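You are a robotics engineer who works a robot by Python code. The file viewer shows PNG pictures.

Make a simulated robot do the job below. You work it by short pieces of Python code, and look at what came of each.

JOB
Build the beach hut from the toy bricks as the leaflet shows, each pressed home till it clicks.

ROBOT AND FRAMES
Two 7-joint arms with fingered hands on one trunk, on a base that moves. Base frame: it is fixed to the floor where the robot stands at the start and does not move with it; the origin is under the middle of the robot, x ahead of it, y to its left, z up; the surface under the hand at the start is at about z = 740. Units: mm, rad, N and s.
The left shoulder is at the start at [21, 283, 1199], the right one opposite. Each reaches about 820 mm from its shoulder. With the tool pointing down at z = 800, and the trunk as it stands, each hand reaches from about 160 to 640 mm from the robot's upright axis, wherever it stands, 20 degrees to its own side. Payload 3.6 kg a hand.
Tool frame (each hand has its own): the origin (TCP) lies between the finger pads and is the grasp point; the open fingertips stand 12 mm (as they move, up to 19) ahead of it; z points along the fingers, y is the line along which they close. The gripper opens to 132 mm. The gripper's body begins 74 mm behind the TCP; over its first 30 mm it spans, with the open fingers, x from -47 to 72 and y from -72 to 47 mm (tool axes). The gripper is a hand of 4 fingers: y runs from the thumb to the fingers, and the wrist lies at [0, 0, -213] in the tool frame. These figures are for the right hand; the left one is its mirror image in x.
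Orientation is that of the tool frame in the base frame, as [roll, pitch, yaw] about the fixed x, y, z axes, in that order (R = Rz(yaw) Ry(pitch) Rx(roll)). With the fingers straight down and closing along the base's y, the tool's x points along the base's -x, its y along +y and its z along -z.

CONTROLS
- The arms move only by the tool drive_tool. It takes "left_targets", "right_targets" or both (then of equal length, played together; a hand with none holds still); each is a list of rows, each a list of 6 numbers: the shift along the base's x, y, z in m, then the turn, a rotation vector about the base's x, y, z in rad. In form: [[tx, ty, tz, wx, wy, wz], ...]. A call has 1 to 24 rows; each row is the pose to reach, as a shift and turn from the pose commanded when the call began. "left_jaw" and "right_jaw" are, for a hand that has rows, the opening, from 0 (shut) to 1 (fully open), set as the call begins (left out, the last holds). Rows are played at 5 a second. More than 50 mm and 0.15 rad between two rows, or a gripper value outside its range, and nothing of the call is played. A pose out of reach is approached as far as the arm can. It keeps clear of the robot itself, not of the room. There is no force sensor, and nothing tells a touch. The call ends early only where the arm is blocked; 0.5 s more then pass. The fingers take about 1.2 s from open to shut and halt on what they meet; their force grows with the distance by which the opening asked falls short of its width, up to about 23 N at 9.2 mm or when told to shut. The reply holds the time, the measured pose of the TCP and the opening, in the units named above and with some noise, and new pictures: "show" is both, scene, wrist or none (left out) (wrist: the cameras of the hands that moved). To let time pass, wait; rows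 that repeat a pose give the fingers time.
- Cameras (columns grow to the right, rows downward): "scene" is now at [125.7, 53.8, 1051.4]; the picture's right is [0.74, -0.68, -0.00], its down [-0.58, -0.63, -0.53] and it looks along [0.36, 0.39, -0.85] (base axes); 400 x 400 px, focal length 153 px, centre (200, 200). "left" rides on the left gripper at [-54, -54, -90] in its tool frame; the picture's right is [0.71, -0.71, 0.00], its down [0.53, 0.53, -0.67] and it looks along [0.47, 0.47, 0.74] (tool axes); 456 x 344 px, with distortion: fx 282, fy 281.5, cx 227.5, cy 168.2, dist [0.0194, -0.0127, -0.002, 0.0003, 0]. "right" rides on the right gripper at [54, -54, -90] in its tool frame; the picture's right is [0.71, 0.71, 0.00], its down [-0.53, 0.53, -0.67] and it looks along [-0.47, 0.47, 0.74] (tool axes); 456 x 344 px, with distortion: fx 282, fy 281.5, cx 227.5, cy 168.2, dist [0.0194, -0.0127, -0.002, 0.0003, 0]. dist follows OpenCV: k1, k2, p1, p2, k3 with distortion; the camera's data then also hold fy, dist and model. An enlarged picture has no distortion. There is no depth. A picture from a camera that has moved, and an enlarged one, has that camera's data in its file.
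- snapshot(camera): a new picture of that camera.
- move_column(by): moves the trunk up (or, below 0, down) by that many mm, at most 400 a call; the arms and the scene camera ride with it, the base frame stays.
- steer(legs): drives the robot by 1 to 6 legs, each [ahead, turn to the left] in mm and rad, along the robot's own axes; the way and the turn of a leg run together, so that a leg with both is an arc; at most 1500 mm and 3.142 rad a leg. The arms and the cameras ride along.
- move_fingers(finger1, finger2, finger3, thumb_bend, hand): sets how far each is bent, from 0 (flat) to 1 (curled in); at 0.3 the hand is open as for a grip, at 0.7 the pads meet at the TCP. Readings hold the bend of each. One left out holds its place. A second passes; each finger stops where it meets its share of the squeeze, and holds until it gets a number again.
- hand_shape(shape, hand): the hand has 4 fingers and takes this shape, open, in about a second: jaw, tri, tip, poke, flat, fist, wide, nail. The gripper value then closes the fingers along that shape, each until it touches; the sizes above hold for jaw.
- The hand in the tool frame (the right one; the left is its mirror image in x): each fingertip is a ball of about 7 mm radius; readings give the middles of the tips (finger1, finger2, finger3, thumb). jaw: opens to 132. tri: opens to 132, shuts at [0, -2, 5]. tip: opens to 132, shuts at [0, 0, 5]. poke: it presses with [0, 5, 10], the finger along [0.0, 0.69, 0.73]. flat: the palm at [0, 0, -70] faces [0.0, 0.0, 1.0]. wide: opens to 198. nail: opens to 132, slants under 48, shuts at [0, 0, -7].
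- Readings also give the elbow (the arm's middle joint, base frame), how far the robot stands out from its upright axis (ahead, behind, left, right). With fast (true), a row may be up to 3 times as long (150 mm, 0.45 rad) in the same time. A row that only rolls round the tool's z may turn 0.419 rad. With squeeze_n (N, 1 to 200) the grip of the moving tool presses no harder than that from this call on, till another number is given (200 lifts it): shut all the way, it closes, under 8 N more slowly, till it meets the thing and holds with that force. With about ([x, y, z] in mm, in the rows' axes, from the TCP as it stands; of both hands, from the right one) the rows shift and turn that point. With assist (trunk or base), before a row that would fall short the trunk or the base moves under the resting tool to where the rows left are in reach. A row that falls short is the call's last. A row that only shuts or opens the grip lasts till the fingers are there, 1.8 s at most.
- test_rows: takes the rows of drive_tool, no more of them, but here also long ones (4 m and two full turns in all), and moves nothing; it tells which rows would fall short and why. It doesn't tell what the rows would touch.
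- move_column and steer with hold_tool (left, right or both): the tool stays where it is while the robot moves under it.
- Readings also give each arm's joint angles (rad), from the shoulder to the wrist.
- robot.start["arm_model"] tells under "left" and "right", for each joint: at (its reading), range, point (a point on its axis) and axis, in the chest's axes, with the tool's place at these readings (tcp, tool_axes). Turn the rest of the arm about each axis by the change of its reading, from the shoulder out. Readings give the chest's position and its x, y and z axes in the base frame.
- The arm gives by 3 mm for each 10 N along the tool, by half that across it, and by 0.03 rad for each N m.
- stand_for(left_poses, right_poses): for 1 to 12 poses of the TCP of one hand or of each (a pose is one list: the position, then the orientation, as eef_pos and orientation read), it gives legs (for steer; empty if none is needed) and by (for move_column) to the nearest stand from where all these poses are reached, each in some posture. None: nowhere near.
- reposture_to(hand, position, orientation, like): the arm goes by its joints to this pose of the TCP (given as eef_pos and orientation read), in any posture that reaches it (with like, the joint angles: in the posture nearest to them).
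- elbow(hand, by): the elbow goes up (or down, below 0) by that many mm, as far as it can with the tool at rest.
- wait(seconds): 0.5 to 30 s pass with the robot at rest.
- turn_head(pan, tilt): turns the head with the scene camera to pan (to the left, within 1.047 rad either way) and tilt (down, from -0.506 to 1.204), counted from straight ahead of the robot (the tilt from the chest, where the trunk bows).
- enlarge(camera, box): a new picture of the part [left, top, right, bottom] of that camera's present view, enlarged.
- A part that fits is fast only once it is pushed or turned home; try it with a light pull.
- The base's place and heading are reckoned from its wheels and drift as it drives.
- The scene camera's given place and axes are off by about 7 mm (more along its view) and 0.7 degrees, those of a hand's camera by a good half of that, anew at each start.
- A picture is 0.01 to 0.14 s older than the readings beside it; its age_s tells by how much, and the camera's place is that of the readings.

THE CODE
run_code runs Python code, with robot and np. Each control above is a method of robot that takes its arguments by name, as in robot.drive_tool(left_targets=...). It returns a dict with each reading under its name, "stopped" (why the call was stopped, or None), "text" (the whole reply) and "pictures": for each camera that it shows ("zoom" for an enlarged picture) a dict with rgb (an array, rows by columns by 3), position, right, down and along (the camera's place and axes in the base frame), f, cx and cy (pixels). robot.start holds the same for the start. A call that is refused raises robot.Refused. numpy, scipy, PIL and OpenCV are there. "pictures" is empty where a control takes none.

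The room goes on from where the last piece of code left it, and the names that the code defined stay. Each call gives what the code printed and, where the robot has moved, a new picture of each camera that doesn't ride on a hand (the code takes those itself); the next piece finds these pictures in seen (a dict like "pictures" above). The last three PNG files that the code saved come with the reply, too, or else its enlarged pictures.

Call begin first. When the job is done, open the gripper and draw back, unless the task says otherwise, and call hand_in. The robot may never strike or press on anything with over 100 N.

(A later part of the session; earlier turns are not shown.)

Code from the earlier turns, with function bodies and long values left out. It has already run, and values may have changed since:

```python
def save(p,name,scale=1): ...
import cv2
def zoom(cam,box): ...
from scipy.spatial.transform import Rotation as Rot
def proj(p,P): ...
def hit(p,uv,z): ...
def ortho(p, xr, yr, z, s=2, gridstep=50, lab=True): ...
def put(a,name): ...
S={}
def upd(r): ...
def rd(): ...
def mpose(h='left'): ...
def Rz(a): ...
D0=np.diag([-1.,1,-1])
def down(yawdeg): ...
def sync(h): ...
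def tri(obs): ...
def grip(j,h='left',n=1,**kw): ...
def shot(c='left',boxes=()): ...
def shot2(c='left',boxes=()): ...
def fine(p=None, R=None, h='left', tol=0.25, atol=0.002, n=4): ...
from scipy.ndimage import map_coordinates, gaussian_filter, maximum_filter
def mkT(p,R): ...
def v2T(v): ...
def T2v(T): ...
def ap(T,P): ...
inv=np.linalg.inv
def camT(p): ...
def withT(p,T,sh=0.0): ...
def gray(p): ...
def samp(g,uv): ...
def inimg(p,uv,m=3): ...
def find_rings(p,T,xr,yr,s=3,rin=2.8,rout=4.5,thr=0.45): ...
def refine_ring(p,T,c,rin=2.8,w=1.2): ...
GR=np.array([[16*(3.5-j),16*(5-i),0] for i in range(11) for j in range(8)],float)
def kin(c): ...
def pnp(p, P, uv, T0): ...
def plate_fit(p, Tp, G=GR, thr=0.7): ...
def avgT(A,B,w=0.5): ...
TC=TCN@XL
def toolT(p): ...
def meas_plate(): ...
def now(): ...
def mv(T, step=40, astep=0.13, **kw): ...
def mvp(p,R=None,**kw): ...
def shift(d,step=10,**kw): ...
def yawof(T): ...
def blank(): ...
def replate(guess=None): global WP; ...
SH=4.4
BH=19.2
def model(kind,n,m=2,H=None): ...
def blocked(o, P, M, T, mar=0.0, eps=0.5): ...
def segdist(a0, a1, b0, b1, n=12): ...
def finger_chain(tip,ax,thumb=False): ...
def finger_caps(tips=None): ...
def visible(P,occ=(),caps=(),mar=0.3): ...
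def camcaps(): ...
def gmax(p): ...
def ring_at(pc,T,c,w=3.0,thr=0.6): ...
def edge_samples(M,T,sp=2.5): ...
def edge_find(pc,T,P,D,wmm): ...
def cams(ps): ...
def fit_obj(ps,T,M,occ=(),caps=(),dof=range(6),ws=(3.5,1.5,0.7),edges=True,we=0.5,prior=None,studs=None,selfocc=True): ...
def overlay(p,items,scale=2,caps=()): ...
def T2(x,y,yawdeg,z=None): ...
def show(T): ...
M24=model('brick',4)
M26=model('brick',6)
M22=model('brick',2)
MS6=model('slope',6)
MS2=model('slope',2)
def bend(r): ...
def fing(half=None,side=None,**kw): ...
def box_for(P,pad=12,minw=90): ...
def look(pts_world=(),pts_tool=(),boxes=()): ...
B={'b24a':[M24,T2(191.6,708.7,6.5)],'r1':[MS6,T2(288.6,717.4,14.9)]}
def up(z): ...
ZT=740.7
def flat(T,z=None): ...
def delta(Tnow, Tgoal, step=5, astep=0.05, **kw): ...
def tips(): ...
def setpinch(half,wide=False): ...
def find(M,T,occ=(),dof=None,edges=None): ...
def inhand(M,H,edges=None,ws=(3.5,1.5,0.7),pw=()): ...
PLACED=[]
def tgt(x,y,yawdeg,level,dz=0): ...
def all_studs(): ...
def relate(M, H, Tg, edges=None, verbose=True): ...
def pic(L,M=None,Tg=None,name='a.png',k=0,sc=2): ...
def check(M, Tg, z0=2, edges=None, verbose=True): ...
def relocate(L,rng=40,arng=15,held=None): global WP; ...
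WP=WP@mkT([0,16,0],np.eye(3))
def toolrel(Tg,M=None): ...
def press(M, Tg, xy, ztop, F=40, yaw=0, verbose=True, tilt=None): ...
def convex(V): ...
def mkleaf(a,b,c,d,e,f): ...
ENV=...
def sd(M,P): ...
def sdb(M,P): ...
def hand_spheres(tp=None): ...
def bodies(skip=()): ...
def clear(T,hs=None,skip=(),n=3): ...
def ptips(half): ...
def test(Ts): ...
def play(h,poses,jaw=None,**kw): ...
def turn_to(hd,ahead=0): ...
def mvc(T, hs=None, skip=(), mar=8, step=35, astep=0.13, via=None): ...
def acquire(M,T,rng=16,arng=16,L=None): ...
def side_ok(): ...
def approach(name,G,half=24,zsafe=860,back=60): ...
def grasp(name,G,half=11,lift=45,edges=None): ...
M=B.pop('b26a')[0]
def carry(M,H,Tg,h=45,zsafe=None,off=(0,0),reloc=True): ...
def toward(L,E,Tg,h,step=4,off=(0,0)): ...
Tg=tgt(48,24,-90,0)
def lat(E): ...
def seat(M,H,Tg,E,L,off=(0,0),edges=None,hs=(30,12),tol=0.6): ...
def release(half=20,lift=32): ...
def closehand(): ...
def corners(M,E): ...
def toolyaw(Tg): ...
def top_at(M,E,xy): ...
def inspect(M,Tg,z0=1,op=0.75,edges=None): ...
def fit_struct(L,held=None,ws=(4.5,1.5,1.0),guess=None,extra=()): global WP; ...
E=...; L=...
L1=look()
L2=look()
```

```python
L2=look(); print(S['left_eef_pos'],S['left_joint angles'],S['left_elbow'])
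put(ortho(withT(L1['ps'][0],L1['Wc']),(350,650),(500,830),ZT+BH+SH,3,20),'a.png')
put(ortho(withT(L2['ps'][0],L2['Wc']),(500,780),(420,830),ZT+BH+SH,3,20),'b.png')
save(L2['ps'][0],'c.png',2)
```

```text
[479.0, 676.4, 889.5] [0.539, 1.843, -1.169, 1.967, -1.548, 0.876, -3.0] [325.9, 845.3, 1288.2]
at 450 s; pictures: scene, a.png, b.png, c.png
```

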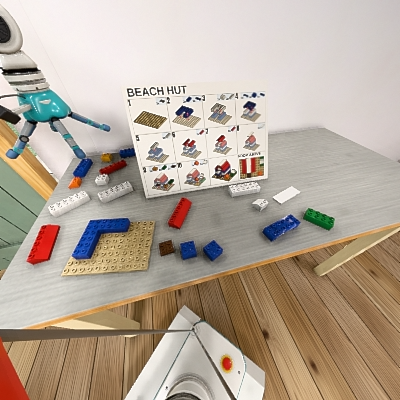

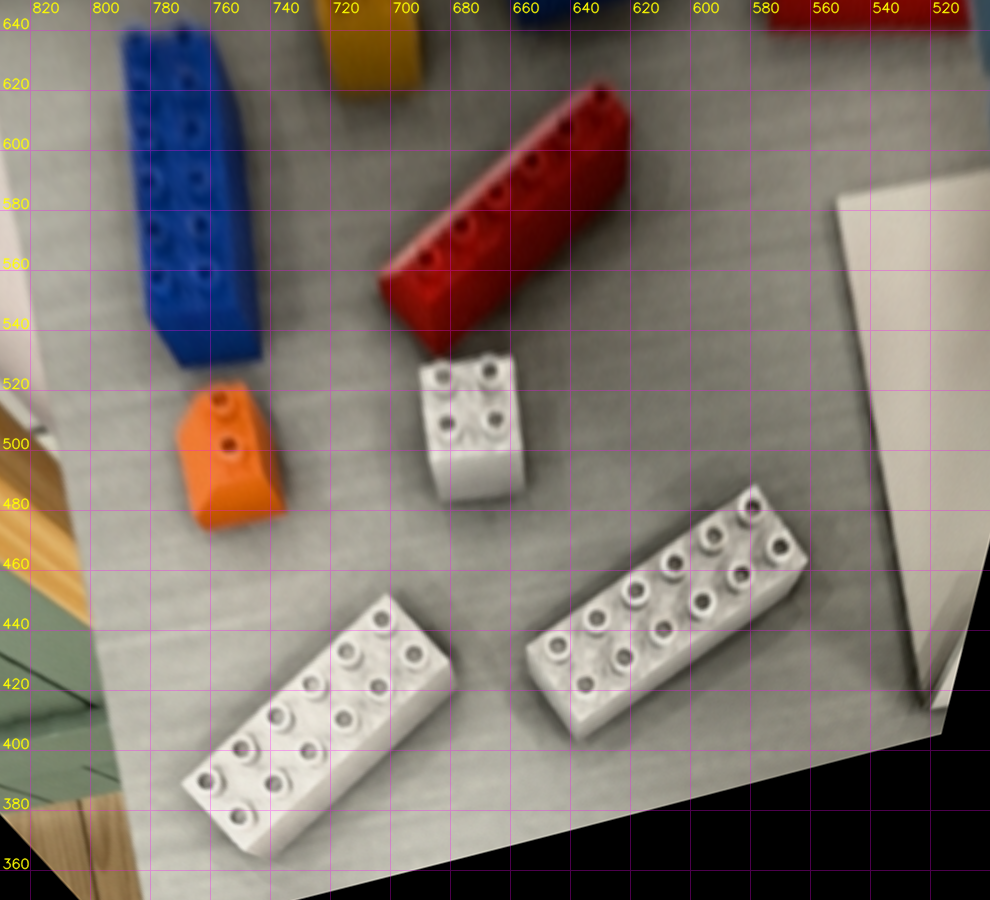

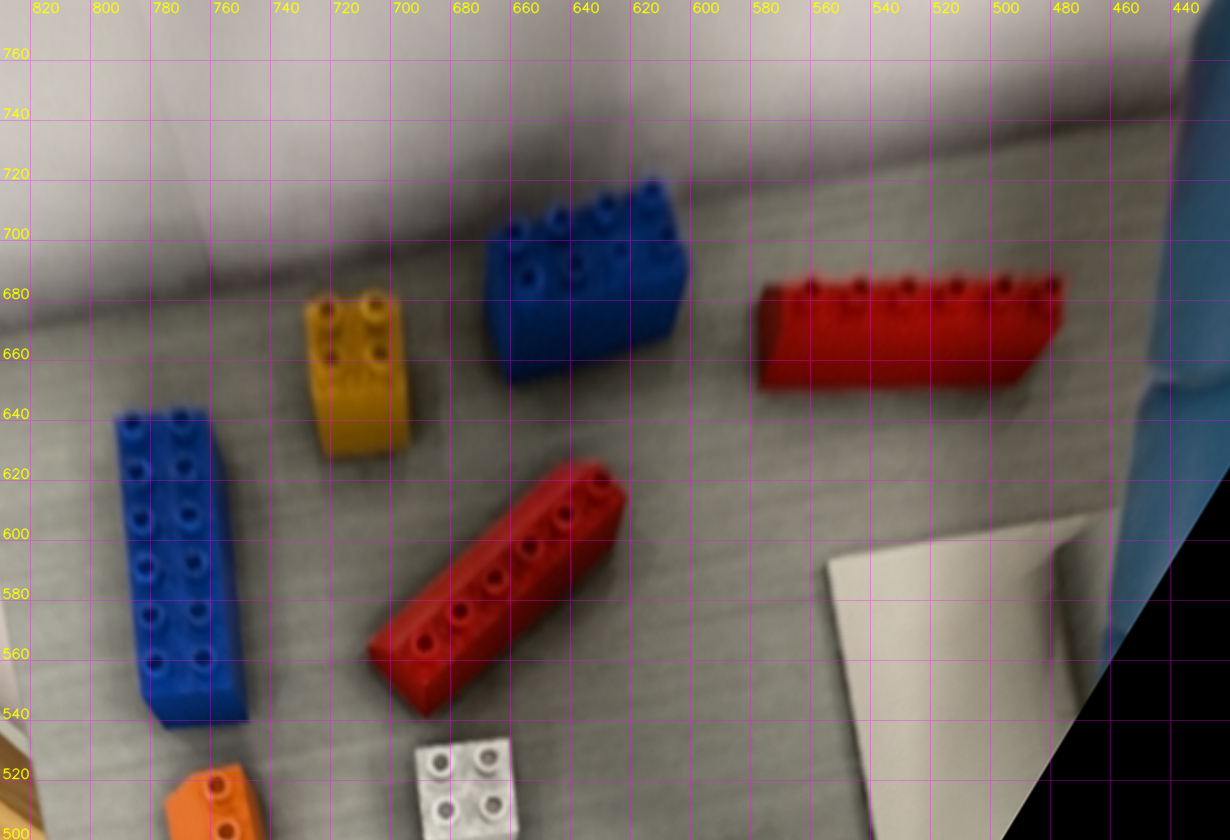

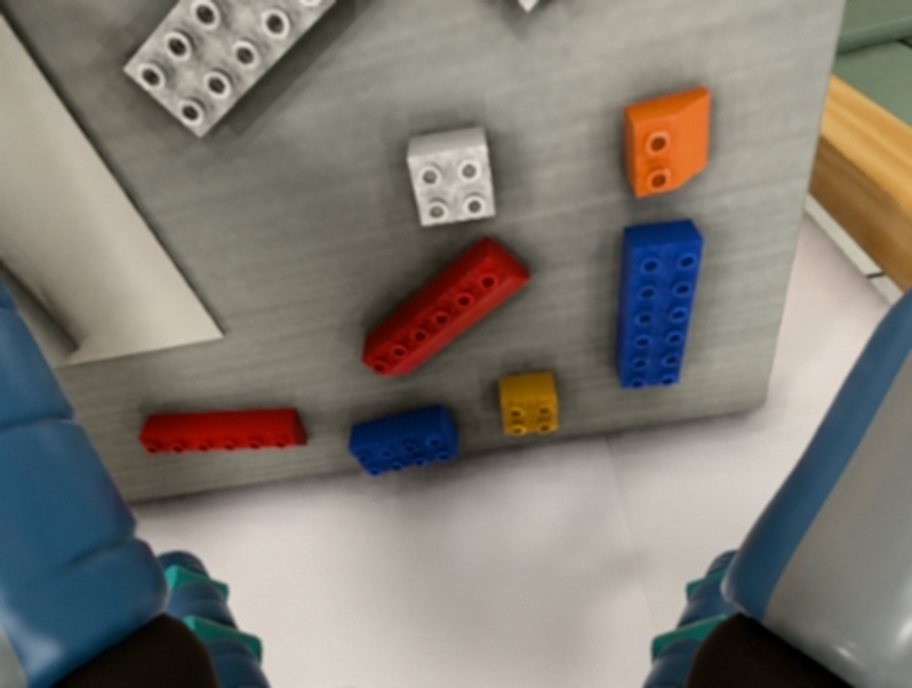

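```python
p2=withT(L2['ps'][0],L2['Wc'])
e=hit(p2,np.array([[140,503],[610,434],[762,406]])/2,ZT); print(e)
d=e[2]-e[0]; d/=np.linalg.norm(d); nw=np.array([d[1],-d[0],0]); print(nw,e@nw)
print(hit(p2,np.array([[224,337],[72,352],[0,260],[0,30]])/2,ZT))
B.update({'w26a':[M26,T2(410.7,726.6,-47)],'w26b':[M26,T2(451.5,607,-54.7)],'w22':[M22,T2(517.5,674,5)],'orange':[MS2,T2(507.5,763.5,191)],'r3':[MS6,T2(598.3,664,133)],'b26b':[M26,T2(599.5,774,5.3)],
 'yellow':[M22,T2(669.5,712.5,4)],'b24b':[M24,T2(702,633,107)],'r4':[MS6,T2(692,519,90)]})
ENV['wall']=dict(planes=[(-nw,-float((e@nw).mean()))])
ENV['leaflet']=mkleaf([416,521,740],[494,94,740],[573,549,1008],[651,122,1008],[604,555,740],[682,128,740])
for k in['b24b','yellow','r4']: print(k,sd(ENV['wall'],B[k][1][None,:3,3]))
put(overlay(L2['ps'][0],[(B[k][0],inv(L2['Wc'])@B[k][1],(0,255,0)) for k in['w26b','w22','orange','r3','b26b','yellow','b24b','r4']],3),'a.png')
```

```text
[[783.08421345 419.92853651 740.7       ]
 [716.81798683 770.55649384 740.7       ]
 [693.0134802  863.35031907 740.7       ]]
[0.97998702 0.19906138 0.        ] [851.00392057 855.86036172 851.00392057]
[[615.03153581 540.80618931 740.7       ]
 [622.08605518 450.29992171 740.7       ]
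 [557.95158888 447.21010312 740.7       ]
 [457.0682652  508.7028675  740.7       ]]
b24b [38.66599225]
yellow [54.69019121]
r4 [71.15885929]
at 450 s; pictures: a.png
```

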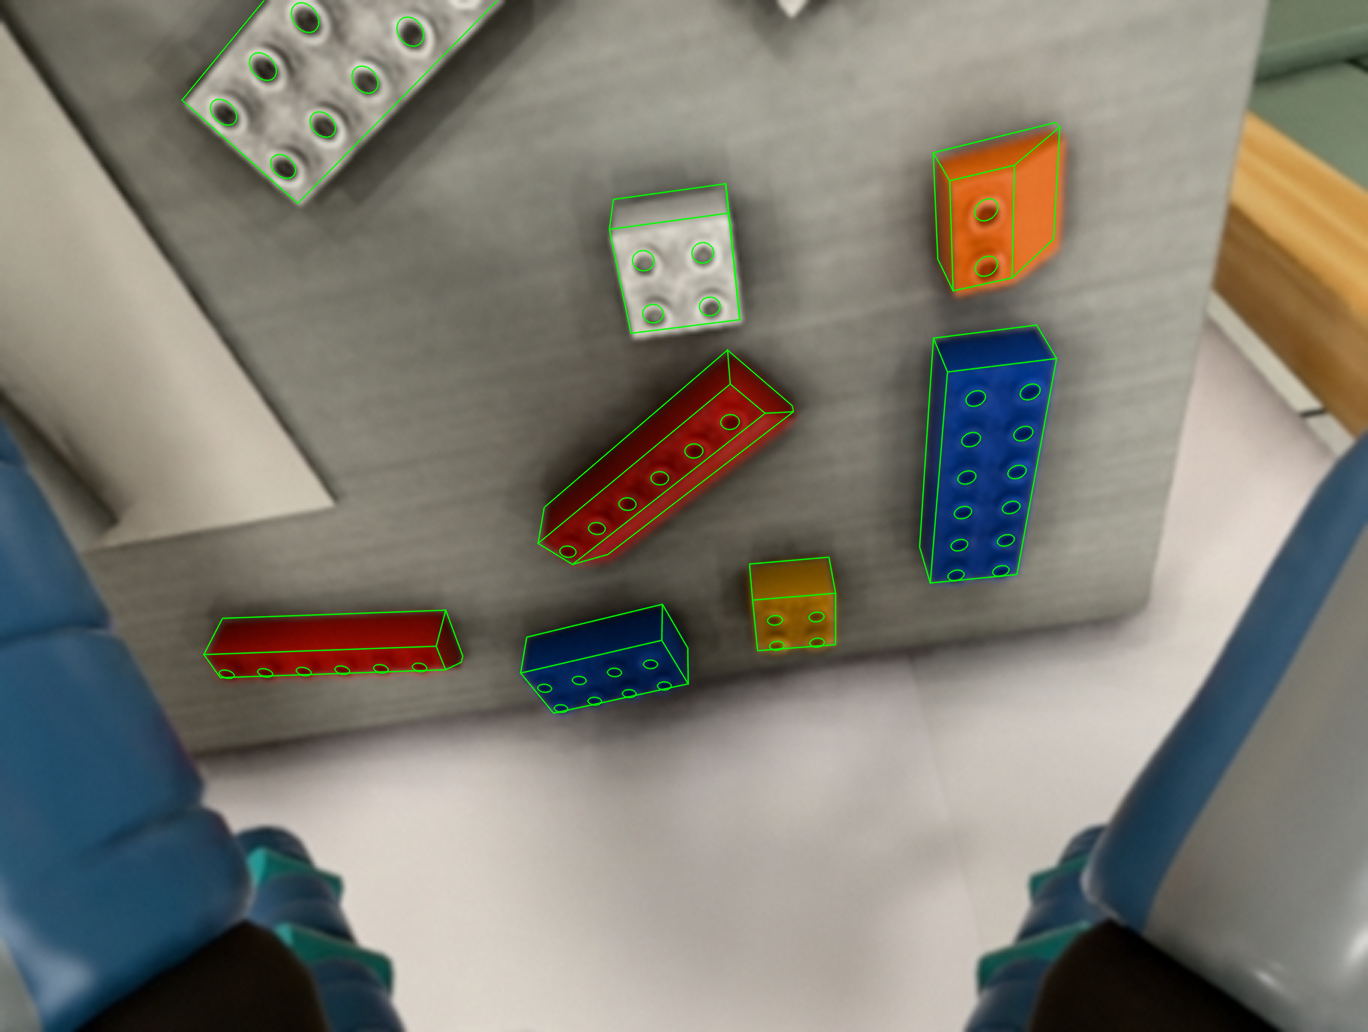

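```python
mvc(mkT([430,720,960],down(-120)))
s2=robot.turn_head(pan=0.9,tilt=0.5)['pictures']['scene']
c=proj(s2,np.array([720,770,820.])); print(c)
zz=zoom('scene',[int(c[0]-40),int(c[1]-40),int(c[0]+40),int(c[1]+40)])
def enh(a):
    g=a.astype(np.float32).mean(2); g=gaussian_filter(g,1)-gaussian_filter(g,6); return np.clip(128+g*25,0,255).astype('u1')
put(np.hstack([cv2.resize(zz['rgb'],None,fx=2,fy=2),cv2.cvtColor(cv2.resize(enh(zz['rgb']),None,fx=2,fy=2),cv2.COLOR_GRAY2RGB)]),'a.png')
put(cv2.resize(enh(L2['ps'][0]['rgb']),None,fx=2,fy=2),'b.png')
```

```text
[158.24180609 183.46281964]
at 452 s; pictures: scene, a.png, b.png
```

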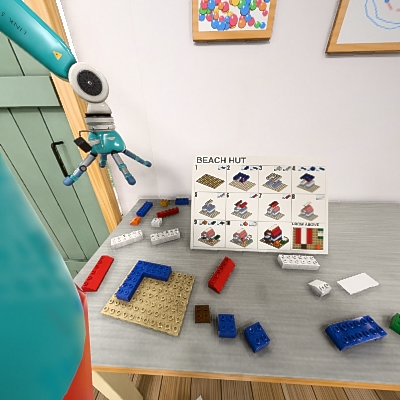

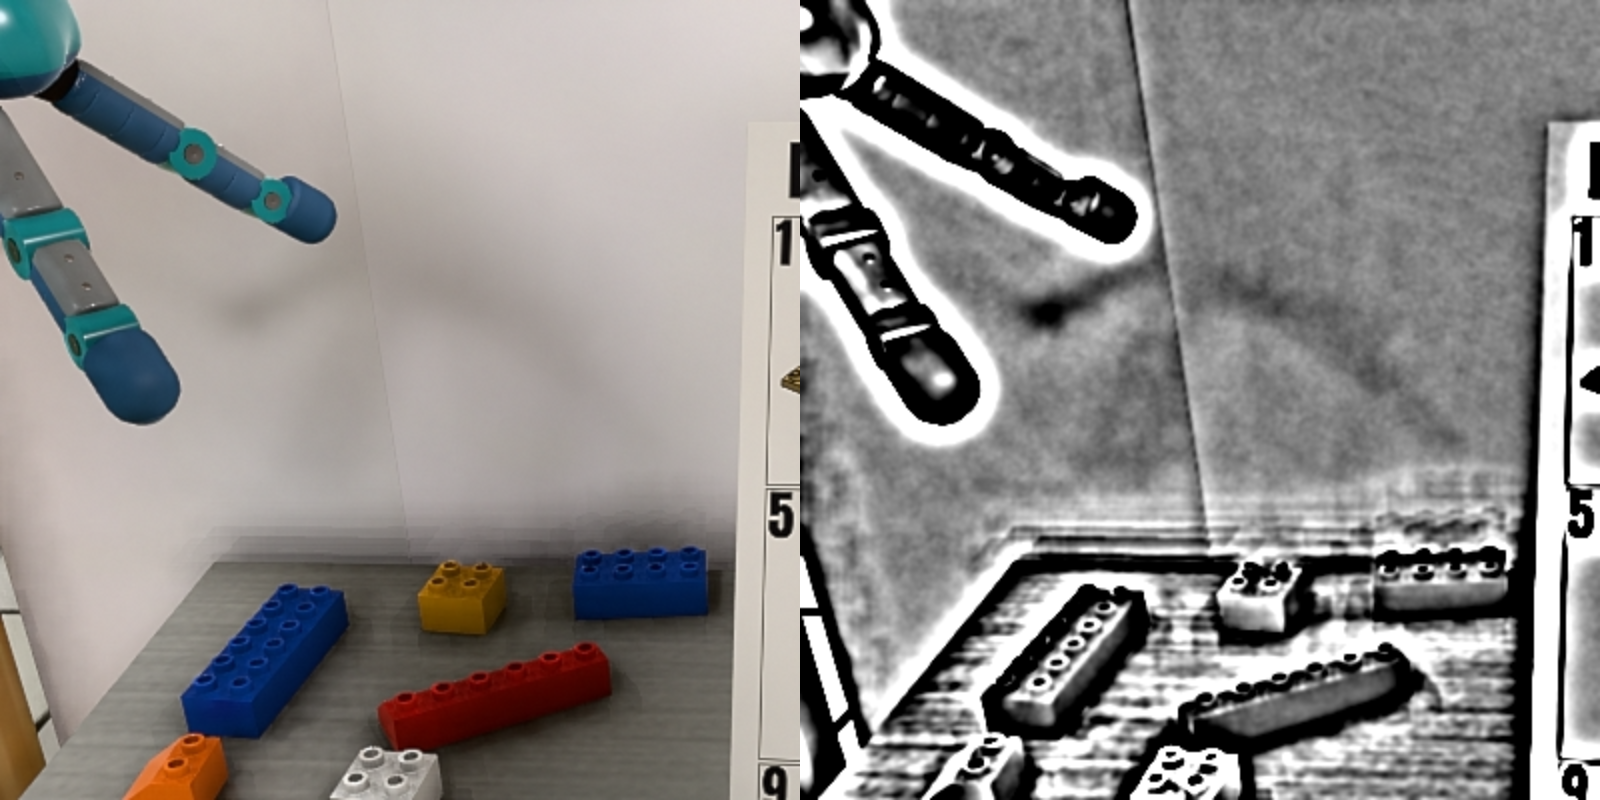

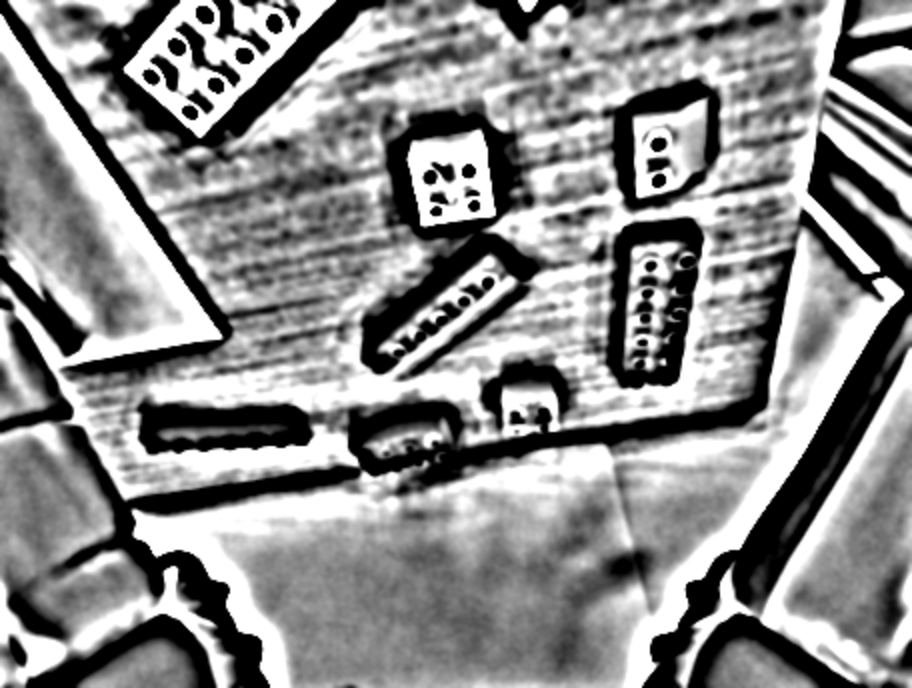

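```python
a=hit(zz,np.array([[410,563],[215,562],[572,617],[420,629]])/2,ZT); print(a, np.linalg.norm(a[0]-a[1]))
print(ap(B['b24b'][1],[32,16,0]),ap(B['yellow'][1],[-16,16,0]))
off=(ap(B['b24b'][1],[32,16,0])-a[2]+ap(B['yellow'][1],[-16,16,0])-a[3])/2; print(off)
o1=zz['position']; d1=a[0]+off-o1; o2=p2['position']; d2=hit(p2,np.array([607,436])/2,ZT)-o2
t=np.linalg.solve(np.c_[d1[:2],-d2[:2]],(o2-o1)[:2]); X=o1+t[0]*d1; print(X,X@nw); blank()
```

```text
[[699.16663082 766.13269023 740.7       ]
 [675.47129232 864.54128902 740.7       ]
 [668.00687462 663.73515343 740.7       ]
 [639.57955752 729.92874327 740.7       ]] 101.22115086068222
[677.34322935 658.92380492 740.7       ] [652.42287162 727.34492122 740.7       ]
[11.08983441 -3.69758528  0.        ]
[723.18326114 770.03458246 733.05841126] 861.9943555574009
at 452 s; pictures: z.png
```

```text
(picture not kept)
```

```python
def leaflet_parts(dx=0,dy=0):
    o=np.array([dx,dy,0]); a=np.array([416,521,740.]);b=np.array([494,94,740.]);c=np.array([573,549,1008.]);d=np.array([651,122,1008.])
    f=np.array([0.984,0.179,0]); l=np.array([-0.179,0.984,0])
    board=convex(np.array([a,b,c,d,a+8*f,b+8*f,c+8*f,d+8*f])+o)
    foot=convex(np.array([a,b,a+200*f,b+200*f,a+[0,0,4],b+[0,0,4],a+200*f+[0,0,4],b+200*f+[0,0,4]])+o)
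    a2=a-85*l;b2=b+85*l
    strut=convex(np.array([a2,b2,a2+200*f,b2+200*f,c-85*l,d+85*l])+o)
    return {'leaflet':board,'foot':foot,'strut':strut}
ENV.update(leaflet_parts())
upd(robot.hand_shape(shape='poke',hand='left')); rd(); print(tips())
r=upd(robot.move_column(by=-110)); sync('left'); sync('right'); print(S['left_eef_pos'],S['chest position'],S['left_elbow'])
UW=np.array([0.982,0.189,0]); VW=np.array([-0.189,0.982,0])
def lean(deg,az):
    # rotation that moves the wrist toward the azimuth az (deg)
    a=np.radians(az); return Rot.from_rotvec(np.radians(deg)*np.array([-np.sin(a),np.cos(a),0])).as_matrix()
def tipT(P,R,tip=(0,1,5)): return mkT(np.asarray(P)-R@np.array(tip,float),R)
HSP=hand_spheres()
M,T=B['b24b']; P=T[:3,3]+[0,0,27]
for ps in(-124,-100):
  for ti in(15,22,30):
    R=lean(ti,191)@down(ps); G=tipT(P,R); print(ps,ti,clear(G,HSP,['b24b','table']),test([mkT(G[:3,3]+[-60,0,70],R),G]))
blank()
```

```text
[[-18.9, -0.2, -27.0], [-0.1, 18.8, -27.0], [19.7, 0.1, -26.8], [-0.2, 0.1, 6.0]]
[428.9, 718.1, 853.0] [-71.4, 406.0, 1105.6] [270.8, 829.9, 1281.2]
-124 15 [(-0.4, 'wall', 'f3'), (26.4, 'leaflet', 'joint'), (29.2, 'r4', 'f1')] every row is in reach
-124 22 [(5.2, 'wall', 'f3'), (9.1, 'leaflet', 'joint'), (25.4, 'r4', 'f1')] every row is in reach
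-124 30 [(3.8, 'leaflet', 'joint'), (12.2, 'wall', 'f3'), (21.4, 'r4', 'f1')] every row is in reach
-100 15 [(-11.5, 'wall', 'f2'), (24.7, 'r4', 'f1'), (26.2, 'leaflet', 'joint')] every row is in reach
-100 22 [(-5.4, 'wall', 'f2'), (8.9, 'leaflet', 'joint'), (21.1, 'r4', 'f1')] every row is in reach
-100 30 [(2.1, 'wall', 'f2'), (3.5, 'leaflet', 'joint'), (17.0, 'r4', 'f1')] every row is in reach
at 456 s; pictures: scene, z.png
```

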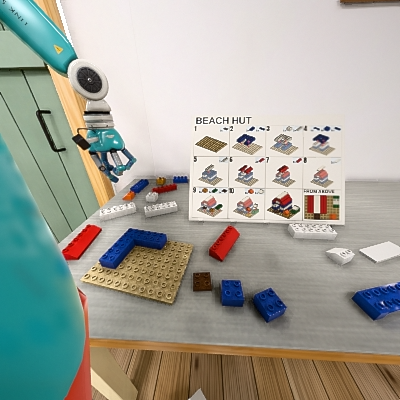

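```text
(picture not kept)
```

```python
for az in(165,150):
 for ps in(-124,):
  for ti in(30,36,42):
    R=lean(ti,az)@down(ps); G=tipT(P,R); print(az,ps,ti,clear(G,HSP,['b24b','table']),clear(tipT(P-30*UW,R),HSP,['b24b','table'],2),test([mkT(G[:3,3]+[-60,0,70],R),G])[:60])
R=lean(34,162)@down(-124); G=tipT(P,R)
mvc(mkT(G[:3,3]+[-70,25,70],R),via=[mkT([500,710,860],R)]); print(S['left_joint angles'],S['left_elbow'])
T,i,L=acquire(M,T); put(overlay(L['ps'][0],[(M,L['Tc'],(0,255,0))],2),'a.png')
```

```text
165 -124 30 [(7.1, 'wall', 'f3'), (32.0, 'r3', 'f4'), (33.0, 'r4', 'f1')] [(14.0, 'r3', 'f4'), (31.4, 'foot', 'f1')] every row is in reach
165 -124 36 [(10.8, 'wall', 'f3'), (26.6, 'r3', 'cam'), (31.9, 'r4', 'f1')] [(10.8, 'r3', 'f4'), (29.0, 'foot', 'f1')] every row is in reach
165 -124 42 [(14.5, 'wall', 'f3'), (17.6, 'r3', 'cam'), (30.9, 'r4', 'f1')] [(7.5, 'r3', 'f4'), (25.3, 'w22', 'cam')] every row is in reach
150 -124 30 [(2.7, 'wall', 'f3'), (33.2, 'r3', 'f4'), (33.3, 'yellow', 'f4')] [(15.3, 'r3', 'f4'), (30.4, 'yellow', 'f3')] left hand would fall short: row 2 (row 2: joint 7 at its end
150 -124 36 [(5.2, 'wall', 'f3'), (28.7, 'r3', 'cam'), (31.3, 'yellow', 'f4')] [(12.0, 'r3', 'f4'), (27.7, 'yellow', 'f3')] left hand would fall short: row 2 (row 2: joint 7 at its end
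150 -124 42 [(7.5, 'wall', 'f3'), (18.2, 'r3', 'cam'), (28.7, 'yellow', 'f4')] [(8.7, 'r3', 'f4'), (23.9, 'w22', 'cam')] every row is in reach
[0.649, 1.89, -1.218, 1.847, -1.988, 0.44, -2.48] [327.2, 835.2, 1193.1]
acquire score 6.9/8 shift [2. 1.] 0 [702.41 633.91 739.51   0.     0.   107.24] {'nr': 16, 'er': 0.098, 'ne': 0, 'ee': None}
at 459 s; pictures: scene, a.png
```

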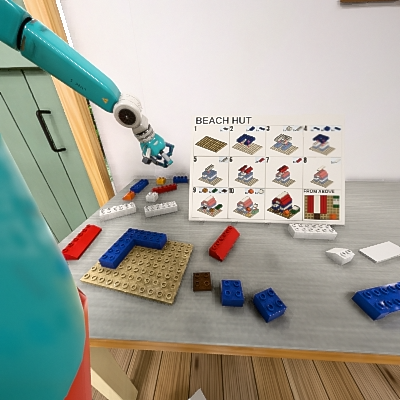

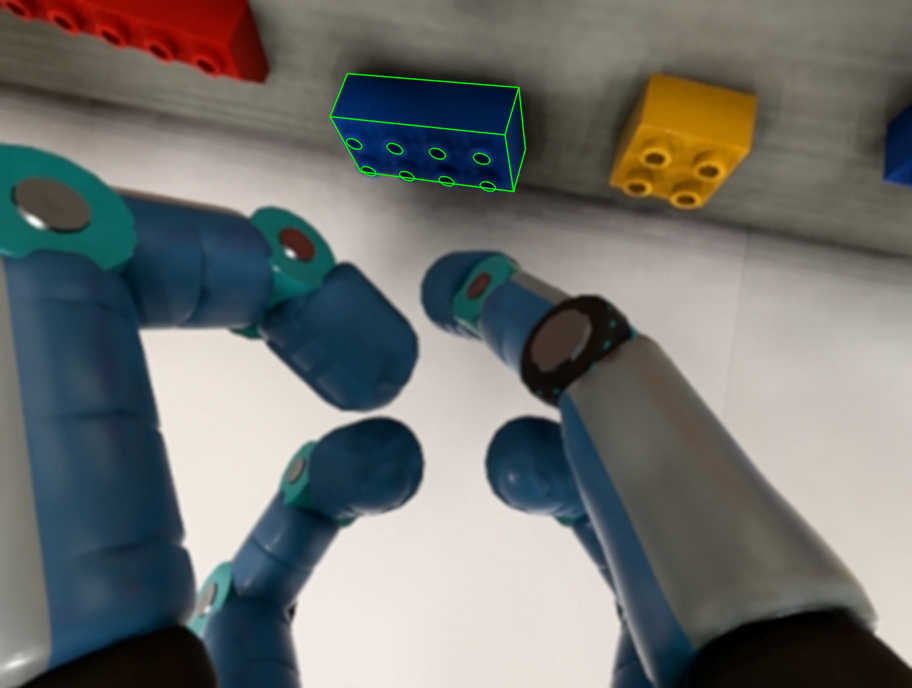

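```python
T=flat(T,ZT); B['b24b'][1]=T
P=T[:3,3]+3*UW
mvc(tipT(P+[0,0,45],R),skip=['b24b'],mar=2,step=12)
T1,i,L=find(M,T); print(show(T1),i,S['left_elbow'])
delta(L['Tt'],tipT(T1[:3,3]+3*UW+[0,0,33],R))
T1,i,L=find(M,T); print(show(T1),i,np.round(ap(inv(T1)@L['Tt'],S['left_fingertips'][3]),1))
delta(L['Tt'],tipT(T1[:3,3]+3*UW+[0,0,27.5],R),step=2)
T1,i,L=find(M,T); print(show(T1),i,np.round(ap(inv(T1)@L['Tt'],S['left_fingertips'][3]),1),tips()[3])
shift(-10*UW,step=2)
T1,i,L=find(M,mkT(-8*UW,np.eye(3))@T1); print(show(T1),i,np.round(ap(inv(T1)@L['Tt'],S['left_fingertips'][3]),1),tips()[3])
put(overlay(L['ps'][1],[(M,L['Tc'],(0,255,0))],2),'a.png')
```

```text
[701.38 634.13 741.     0.     0.   107.43] {'nr': 14, 'er': 0.057, 'ne': 0, 'ee': None} [375.7, 799.2, 1117.8]
[702.29 634.   740.3    0.     0.   107.31] {'nr': 6, 'er': 0.054, 'ne': 0, 'ee': None} [ 0.7 -4.3 32.1]
[702.37 633.75 740.61   0.     0.   108.71] {'nr': 2, 'er': 0.124, 'ne': 0, 'ee': None} [-2.3 -3.3 27. ] [-0.2, 0.1, 6.0]
[694.45 632.13 740.4    0.     0.   104.37] {'nr': 2, 'er': 0.093, 'ne': 0, 'ee': None} [-0.9 -1.5 27.5] [0.4, 1.0, 5.0]
at 467 s; pictures: scene, a.png
```

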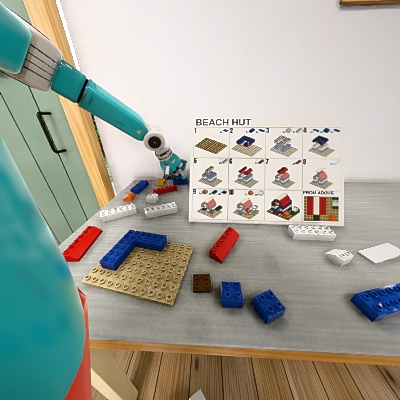

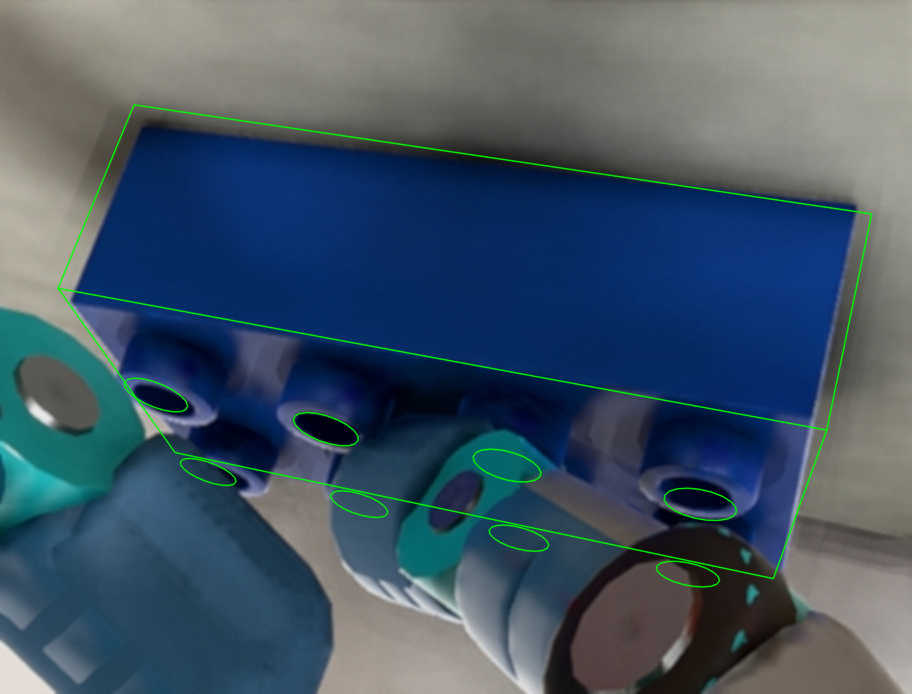

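```python
def track(M,T,L=None,dof=(0,1,5)):
    L=L or look([ap(T,M['V']*1.2)]); best=None
    for du in(-6,-3,0,3,6):
        Tc,i=fit_obj(L['ps'][1:2],inv(L['Wc'])@mkT(du*UW,np.eye(3))@flat(T,ZT-0.2),M,caps=L['caps'],dof=dof,ws=(4,2,1))
        s=(i['ee'] or 9)-0.002*i['ne']-0.02*i['nr']
        if best is None or s<best[0]: best=(s,Tc,i)
    L['Tc']=best[1]; return L['Wc']@best[1],best[2],L
T1,i,L=track(M,T1,L); print(show(T1),i)
for k in range(2):
    shift(-11*UW,step=2)
    T1,i,L=track(M,mkT(-10*UW,np.eye(3))@T1); print(show(T1),i,np.round(ap(inv(T1)@L['Tt'],S['left_fingertips'][3]),1),tips()[3],sd(ENV['wall'],T1[None,:3,3]))
put(overlay(L['ps'][0],[(M,L['Tc'],(0,255,0))],2),'a.png')
```

```text
[694.94 633.06 740.5    0.     0.   107.65] {'nr': 0, 'er': None, 'ne': 59, 'ee': 0.109}
[685.98 630.38 740.5    0.     0.   107.8 ] {'nr': 1, 'er': 0.232, 'ne': 62, 'ee': 0.036} [-1.   1.6 28. ] [-0.3, -0.3, 5.8] [54.8895044]
[673.84 629.21 740.5    0.     0.   108.26] {'nr': 0, 'er': None, 'ne': 61, 'ee': 0.142} [-1.9  0.4 28.7] [-0.2, 1.6, 4.7] [67.02042844]
at 471 s; pictures: scene, a.png
```

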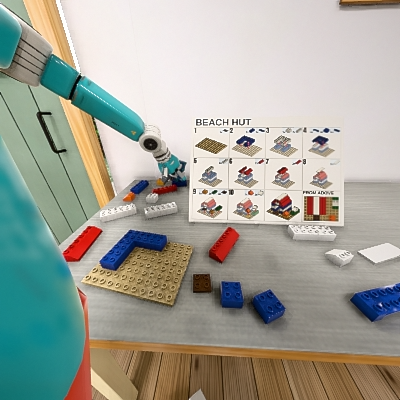

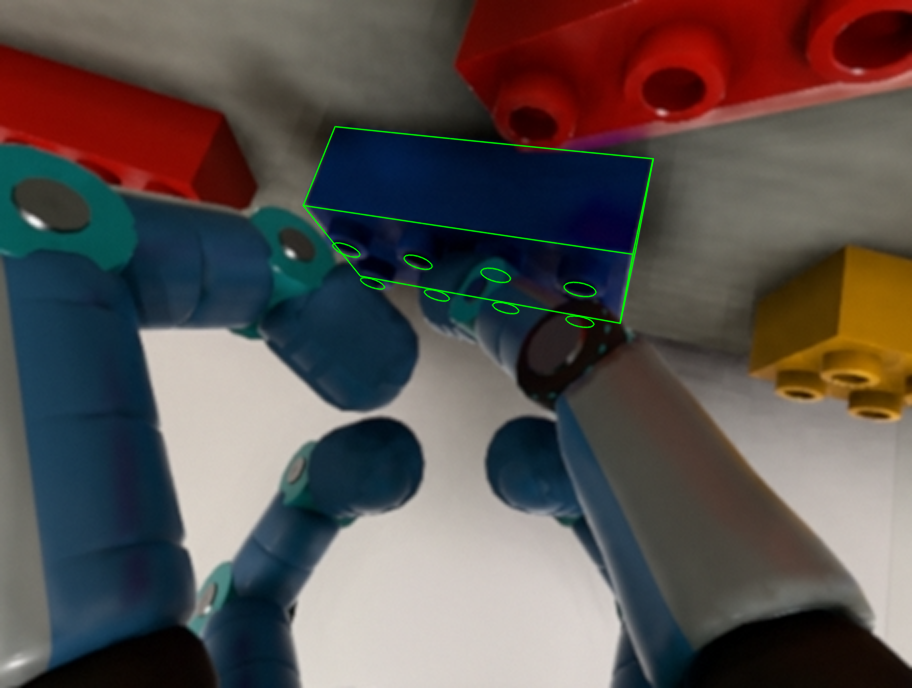

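```python
B['b24b'][1]=flat(T1,ZT)
shift([0,0,15],step=4); mvc(mkT([560,680,860],R),mar=0,skip=['b24b'])
mvc(mkT([540,690,860],down(-72)))
ENV['wall']=dict(planes=[(-nw,-858.0)])
M,T=B['b24b']
for dx in(0,-3):
  for half in(21,23):
    G=mkT([dx,0,18.5],Rz(np.pi)@D0); print(dx,half,clear(T@G,hand_spheres(ptips(half)),['b24b','table'],5))
G=mkT([0,0,18.5],Rz(np.pi)@D0)
print(test([up(60)@T@G,T@G]))
blank()
```

```text
0 21 [(6.2, 'r3', 'f4'), (10.1, 'wall', 'f2'), (12.7, 'yellow', 'f3'), (14.5, 'r4', 'f1'), (30.9, 'b26b', 'f3')]
0 23 [(5.6, 'r3', 'f4'), (9.0, 'wall', 'f2'), (12.7, 'yellow', 'f3'), (14.5, 'r4', 'f1'), (30.9, 'b26b', 'f3')]
-3 21 [(8.8, 'r3', 'f4'), (9.8, 'wall', 'f2'), (11.8, 'yellow', 'f3'), (15.0, 'r4', 'f1'), (33.5, 'b26b', 'f3')]
-3 23 [(8.2, 'r3', 'f4'), (8.7, 'wall', 'f2'), (11.8, 'yellow', 'f3'), (15.0, 'r4', 'f1'), (33.5, 'b26b', 'f3')]
every row is in reach
at 476 s; pictures: scene, z.png
```

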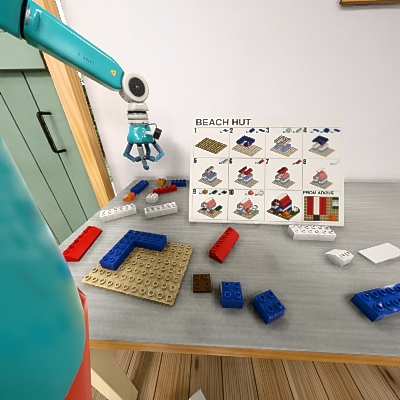

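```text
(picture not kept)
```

```python
def approach(name,G,half=24,zsafe=860,back=60,mar=8):
    M,T=B[name]
    if not side_ok(): upd(robot.hand_shape(shape='wide',hand='left')); rd()
    setpinch(half)
    A=up(back)@flat(T,ZT)@G; cur=mkT(*mpose())
    via=[mkT([cur[0,3],cur[1,3],max(zsafe,cur[2,3])],cur[:3,:3]),mkT([A[0,3],A[1,3],max(zsafe,A[2,3])],A[:3,:3])] if np.hypot(*(A[:2,3]-cur[:2,3]))>25 else None
    mvc(A,via=via,mar=mar,step=25)
    T,i,L=acquire(M,T); B[name][1]=flat(T)
    put(overlay(L['ps'][0],[(M,L['Tc'],(0,255,0))],1.5),'a.png')
    print('clear',clear(flat(T,ZT)@G,None,[name,'table']),S['left_joint angles'],S['left_elbow'])
    return i
G=mkT([-2,0,18.5],Rz(np.pi)@D0)
i=approach('b24b',G,half=21.5,zsafe=840,back=50,mar=4)
assert i['nr']>=10
H=grasp('b24b',G); M=B.pop('b24b')[0]
```

```text
pinch not settled [[-103.7, 0.3, -17.9], [-0.2, 30.3, 4.7], [104.5, -0.8, -18.2], [-0.1, -30.4, 4.9]]
acquire score 6.6/8 shift [2. 2.] 0 [671.27 630.17 740.18   0.     0.   108.08] {'nr': 14, 'er': 0.035, 'ne': 0, 'ee': None}
clear [(4.8, 'r3', 'f4'), (10.7, 'wall', 'f2'), (13.2, 'r4', 'f1')] [0.878, 1.33, -1.009, 1.0, -1.515, 1.339, -2.332] [410.1, 736.3, 1085.3]
at grasp [ 0.09  0.57 -0.6  -0.05  0.03 -0.08] 16 0.054
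tips [[0.1, 20.5, 7.1], [0.1, -18.9, 4.8]]
in hand [ -1.97   0.51  18.88 178.85  -0.05  -0.17] {'nr': 8, 'er': 0.013, 'ne': 0, 'ee': None}
at 498 s; pictures: scene, a.png, b.png
```

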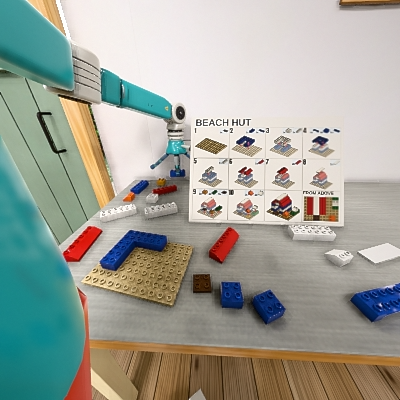

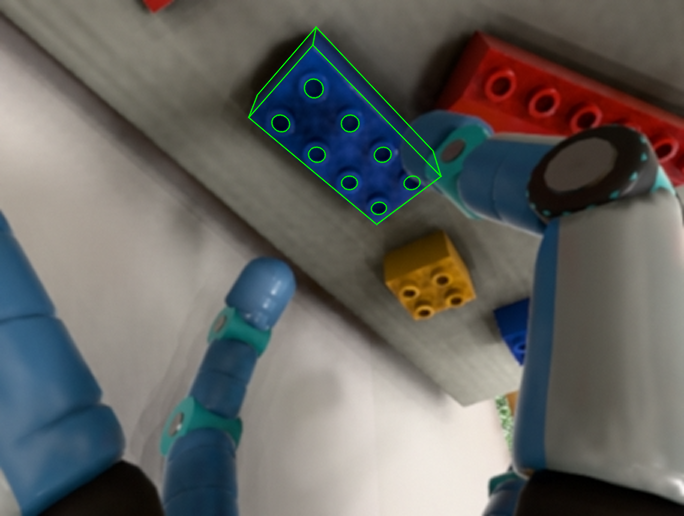

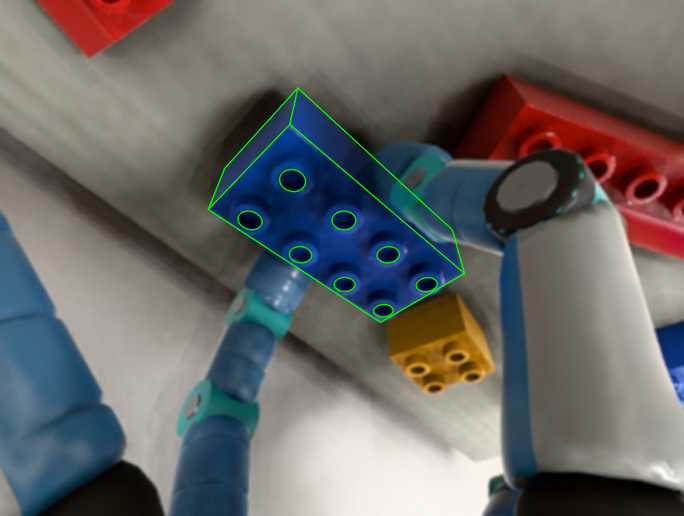

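```python
mvc(mkT([480,700,850],down(-45)),via=[mkT([600,690,830],down(-72))],mar=5,step=20)
r=upd(robot.move_column(by=170)); sync('left'); sync('right'); print(S['left_eef_pos'],S['chest position'],S['left_elbow'],S['left_joint angles'])
Tg=tgt(0,-8,180,0)
print(test([WP@up(90)@Tg@inv(H),WP@Tg@inv(H)]))
print(test([WP@up(90)@Tg@inv(H),WP@up(130)@tgt(-30,24,180,0)@inv(H)]))
blank()
```

```text
[478.6, 697.9, 1019.3] [-78.6, 411.4, 1278.6] [295.9, 843.1, 1407.9] [0.278, 2.037, -0.859, 1.981, -1.29, 0.904, -1.581]
every row is in reach
left hand would fall short: row 2 (row 2: joint 4 at its end (1 is at the shoulder); short by 17.0 mm and 0.0 rad; another posture of the arm reaches the last pose; with assist the robot looks for a place from which the rows are in reach)
at 503 s; pictures: scene, z.png
```

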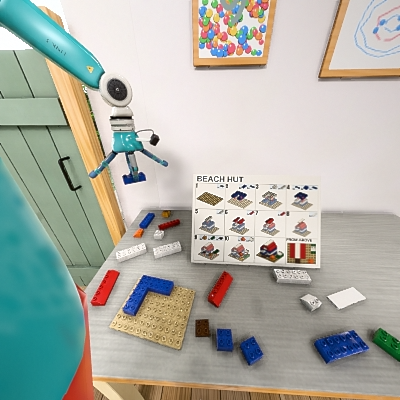

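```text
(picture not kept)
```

```python
def relocate(L,rng=40,arng=15,held=None):
    global WP
    p=cams(L['ps'][:1])[0]; T0=inv(L['Wc'])@flat(WP); p['_g']=gmax(p)
    st=all_studs(); Pc=ap(T0,st); occ=[(m,T0@t) for n,m,t in PLACED]
    st=st[visible(ap(T0,st),[(m,t) for m,t in occ])]
    dets=[]
    for z_ in np.unique(np.round(st[:,2],1)):
        s=st[abs(st[:,2]-z_)<0.2]
        pk=find_rings(p,T0@up(z_),(s[:,0].min()-rng-15,s[:,0].max()+rng+15),(s[:,1].min()-rng-15,s[:,1].max()+rng+15),thr=0.68)
        if len(pk): dets.append((s[:,:2],pk[:,:2],1.0 if z_<1 else 1.5))
    g=np.arange(-rng,rng+.1,1.0); Dd=np.stack([x.ravel() for x in np.meshgrid(g,g)],-1); res=[]
    from scipy.spatial import cKDTree
    trees=[cKDTree(s) for s,P,w in dets]
    for a in np.radians(np.arange(-arng,arng+.1,0.5)):
        sc=0
        for (s,P,w),tr in zip(dets,trees):
            Q=(P[None]-Dd[:,None])@Rz(a)[:2,:2]; sc=sc+w*np.exp(-tr.query(Q)[0]**2/5).sum(1)
        for k in np.argsort(-sc)[:40]: res.append((sc[k],Dd[k,0],Dd[k,1],a))
    res.sort(reverse=True); cand=[]
    for r in res:
        if all(np.hypot(r[1]-c[1],r[2]-c[2])>8 for c in cand): cand.append(r)
        if len(cand)>=3: break
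    print('relocate',[(round(float(c[0]),1),float(c[1]),float(c[2]),round(float(np.degrees(c[3])),1)) for c in cand])
    _,dx,dy,a=cand[0]
    return fit_struct(L,held,guess=flat(WP)@mkT([dx,dy,0],Rz(a)))
def pic(L,M=None,Tg=None,name='a.png',k=0,sc=1.5,n=3):
    its=[(m,L['Ts']@t,(255,255,0)) for n_,m,t in PLACED[-n:]] if 'Ts' in L else []
    if M is not None: its.append((M,L['Tc'],(0,255,0)))
    im=overlay(L['ps'][k],its,sc)
    if 'Ts' in L:
        pc=cams([L['ps'][k]])[0]
        for uv in proj(pc,ap(L['Ts'],GR[[0,7,80,87]])): cv2.circle(im,tuple(int(np.clip(v,-1e4,1e4)) for v in (uv+0.5)*sc),4,(255,0,0),-1)
    put(im,name)
mvc(mkT([380,620,860],down(0)),step=25)
E,H,L=carry(M,H,Tg,off=(-3,0)); print(show(WP),S['left_joint angles'])
```

```text
relocate [(43.4, 0.0, 1.0, 0.0), (36.3, 0.0, 17.0, 0.0), (35.9, 0.0, -15.0, 0.0)]
E [ 3.47  2.55 42.28  0.3   0.36 -0.27] hand [ -2.01   0.75  18.98 178.57  -0.16  -0.14] 8 0.026 None | struct 89 0.047
[268.86 557.29 750.7    0.03   0.11   0.33] [0.136, 1.119, -1.038, 2.246, -2.515, 1.306, 0.22]
at 509 s; pictures: scene, c.png
```

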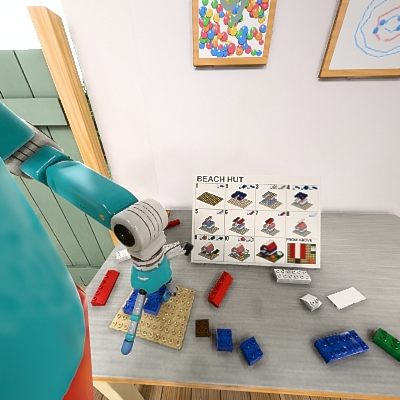

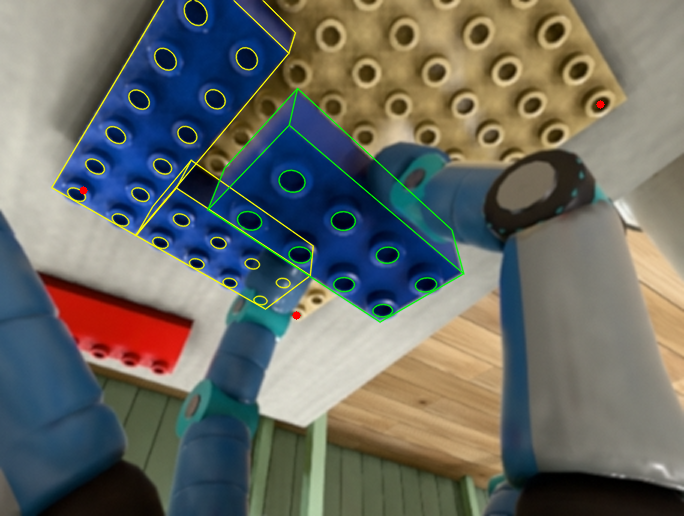

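```python
def presshome(M,Tg,E,seq=None,lim=0.55,edges=None):
    n=M['n']
    if seq is None: seq={6:[(18,0,55),(-32,0,50),(30,0,42)],4:[(10,0,50),(-16,0,45),(16,0,40)],2:[(0,0,45)]}[n]
    yw=toolyaw(Tg); closehand(); first=True
    for x,y,F in seq:
        zt=top_at(M,E,(x,y)) if first or (x,y)!=seq[-1][:2] or len(seq)<3 else top_at(M,np.eye(4),(x,y))+0.5
        press(M,Tg,(x,y),zt,F=F,yaw=yw); first=False
    for k in range(4):
        E,L=inspect(M,Tg,0.6,edges=edges); c,z_=corners(M,E)
        if z_.max()<lim: break
        w=np.maximum(z_-z_.min()*0.5,0)**2; xy=(c[:,:2]*w[:,None]).sum(0)/w.sum(); xy=np.clip(xy,[-(8*n-14)-4*(n==2),-7],[8*n-14+4*(n==2),7])
        grip(0.0); rd(); print('fix at',np.round(xy)); press(M,Tg,xy,top_at(M,E,xy),F=50,yaw=yw)
    return E,L
E,H,L=seat(M,H,Tg,E,L,off=(-3,0))
assert E[2,3]<3.95 and lat(E)<0.6
release(); E,L=check(M,Tg,3.5)
assert E[2,3]<4 and lat(E)<0.6
shift([0,0,15]); E,L=presshome(M,Tg,E); pic(L,M)
```

```text
E [ 2.53 -1.05 30.06  0.3   0.36 -0.26] hand [ -2.01   0.75  18.98 178.56  -0.16  -0.14] 8 0.026 None | struct 70 0.048
E [ 2.99 -1.   11.44 -0.11 -0.31  0.26] hand [ -2.02   0.74  18.99 178.55  -0.18  -0.14] 8 0.026 None | struct 66 0.048
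E [ 0.87 -0.29  8.71 -0.2   0.17  0.25] hand [ -2.02   0.74  18.99 178.55  -0.19  -0.14] 8 0.027 None | struct 76 0.054
E [ 0.27 -0.51  5.72  0.16 -0.09 -0.09] hand [ -2.02   0.74  18.99 178.5   -0.18  -0.15] 8 0.023 None | struct 82 0.054
E [ 0.39  1.53  4.2  -0.   -0.12 -0.06] hand [ -2.     0.72  18.88 178.68  -0.18  -0.17] 8 0.026 None | struct 81 0.052
E [ 0.49  0.85  4.33 -2.85 -0.1  -0.06] hand [  -2.01   -0.47   18.4  -178.34   -0.15   -0.19] 8 0.027 None | struct 76 0.05
E [0.08 0.06 3.54 1.84 0.   0.09] hand [ -1.91  -0.03  17.97 179.52   0.02  -0.31] 8 0.022 None | struct 76 0.051
open [[-0.3, 29.0, 5.1], [0.2, -27.4, 4.3]]
check [ 0.13  0.02  3.37  1.17 -0.    0.04] 14 0.046 None | struct 81 0.053
press [[0.2, -0.4, 1.3], [1.4, 0.0, -0.9, 16], [0.1, -0.2, -2.6, 33], [-1.2, 3.7, -3.4, 49]]
press [[1.2, -1.6, 0.3], [-0.1, -0.1, -2.1, 15], [-0.0, -0.1, -3.1, 36], [-0.1, -0.1, -3.3, 46]]
press [[-0.3, -0.2, 0.9], [-0.3, -0.1, 0.0, 20], [-0.1, -0.2, -0.4, 40]]
check [ 0.11 -0.02 -0.1   0.12 -0.11  0.06] 16 0.034 None | struct 93 0.05
   corner heights [-0.16 -0.13 -0.07 -0.04]
at 560 s; pictures: scene, a.png
```

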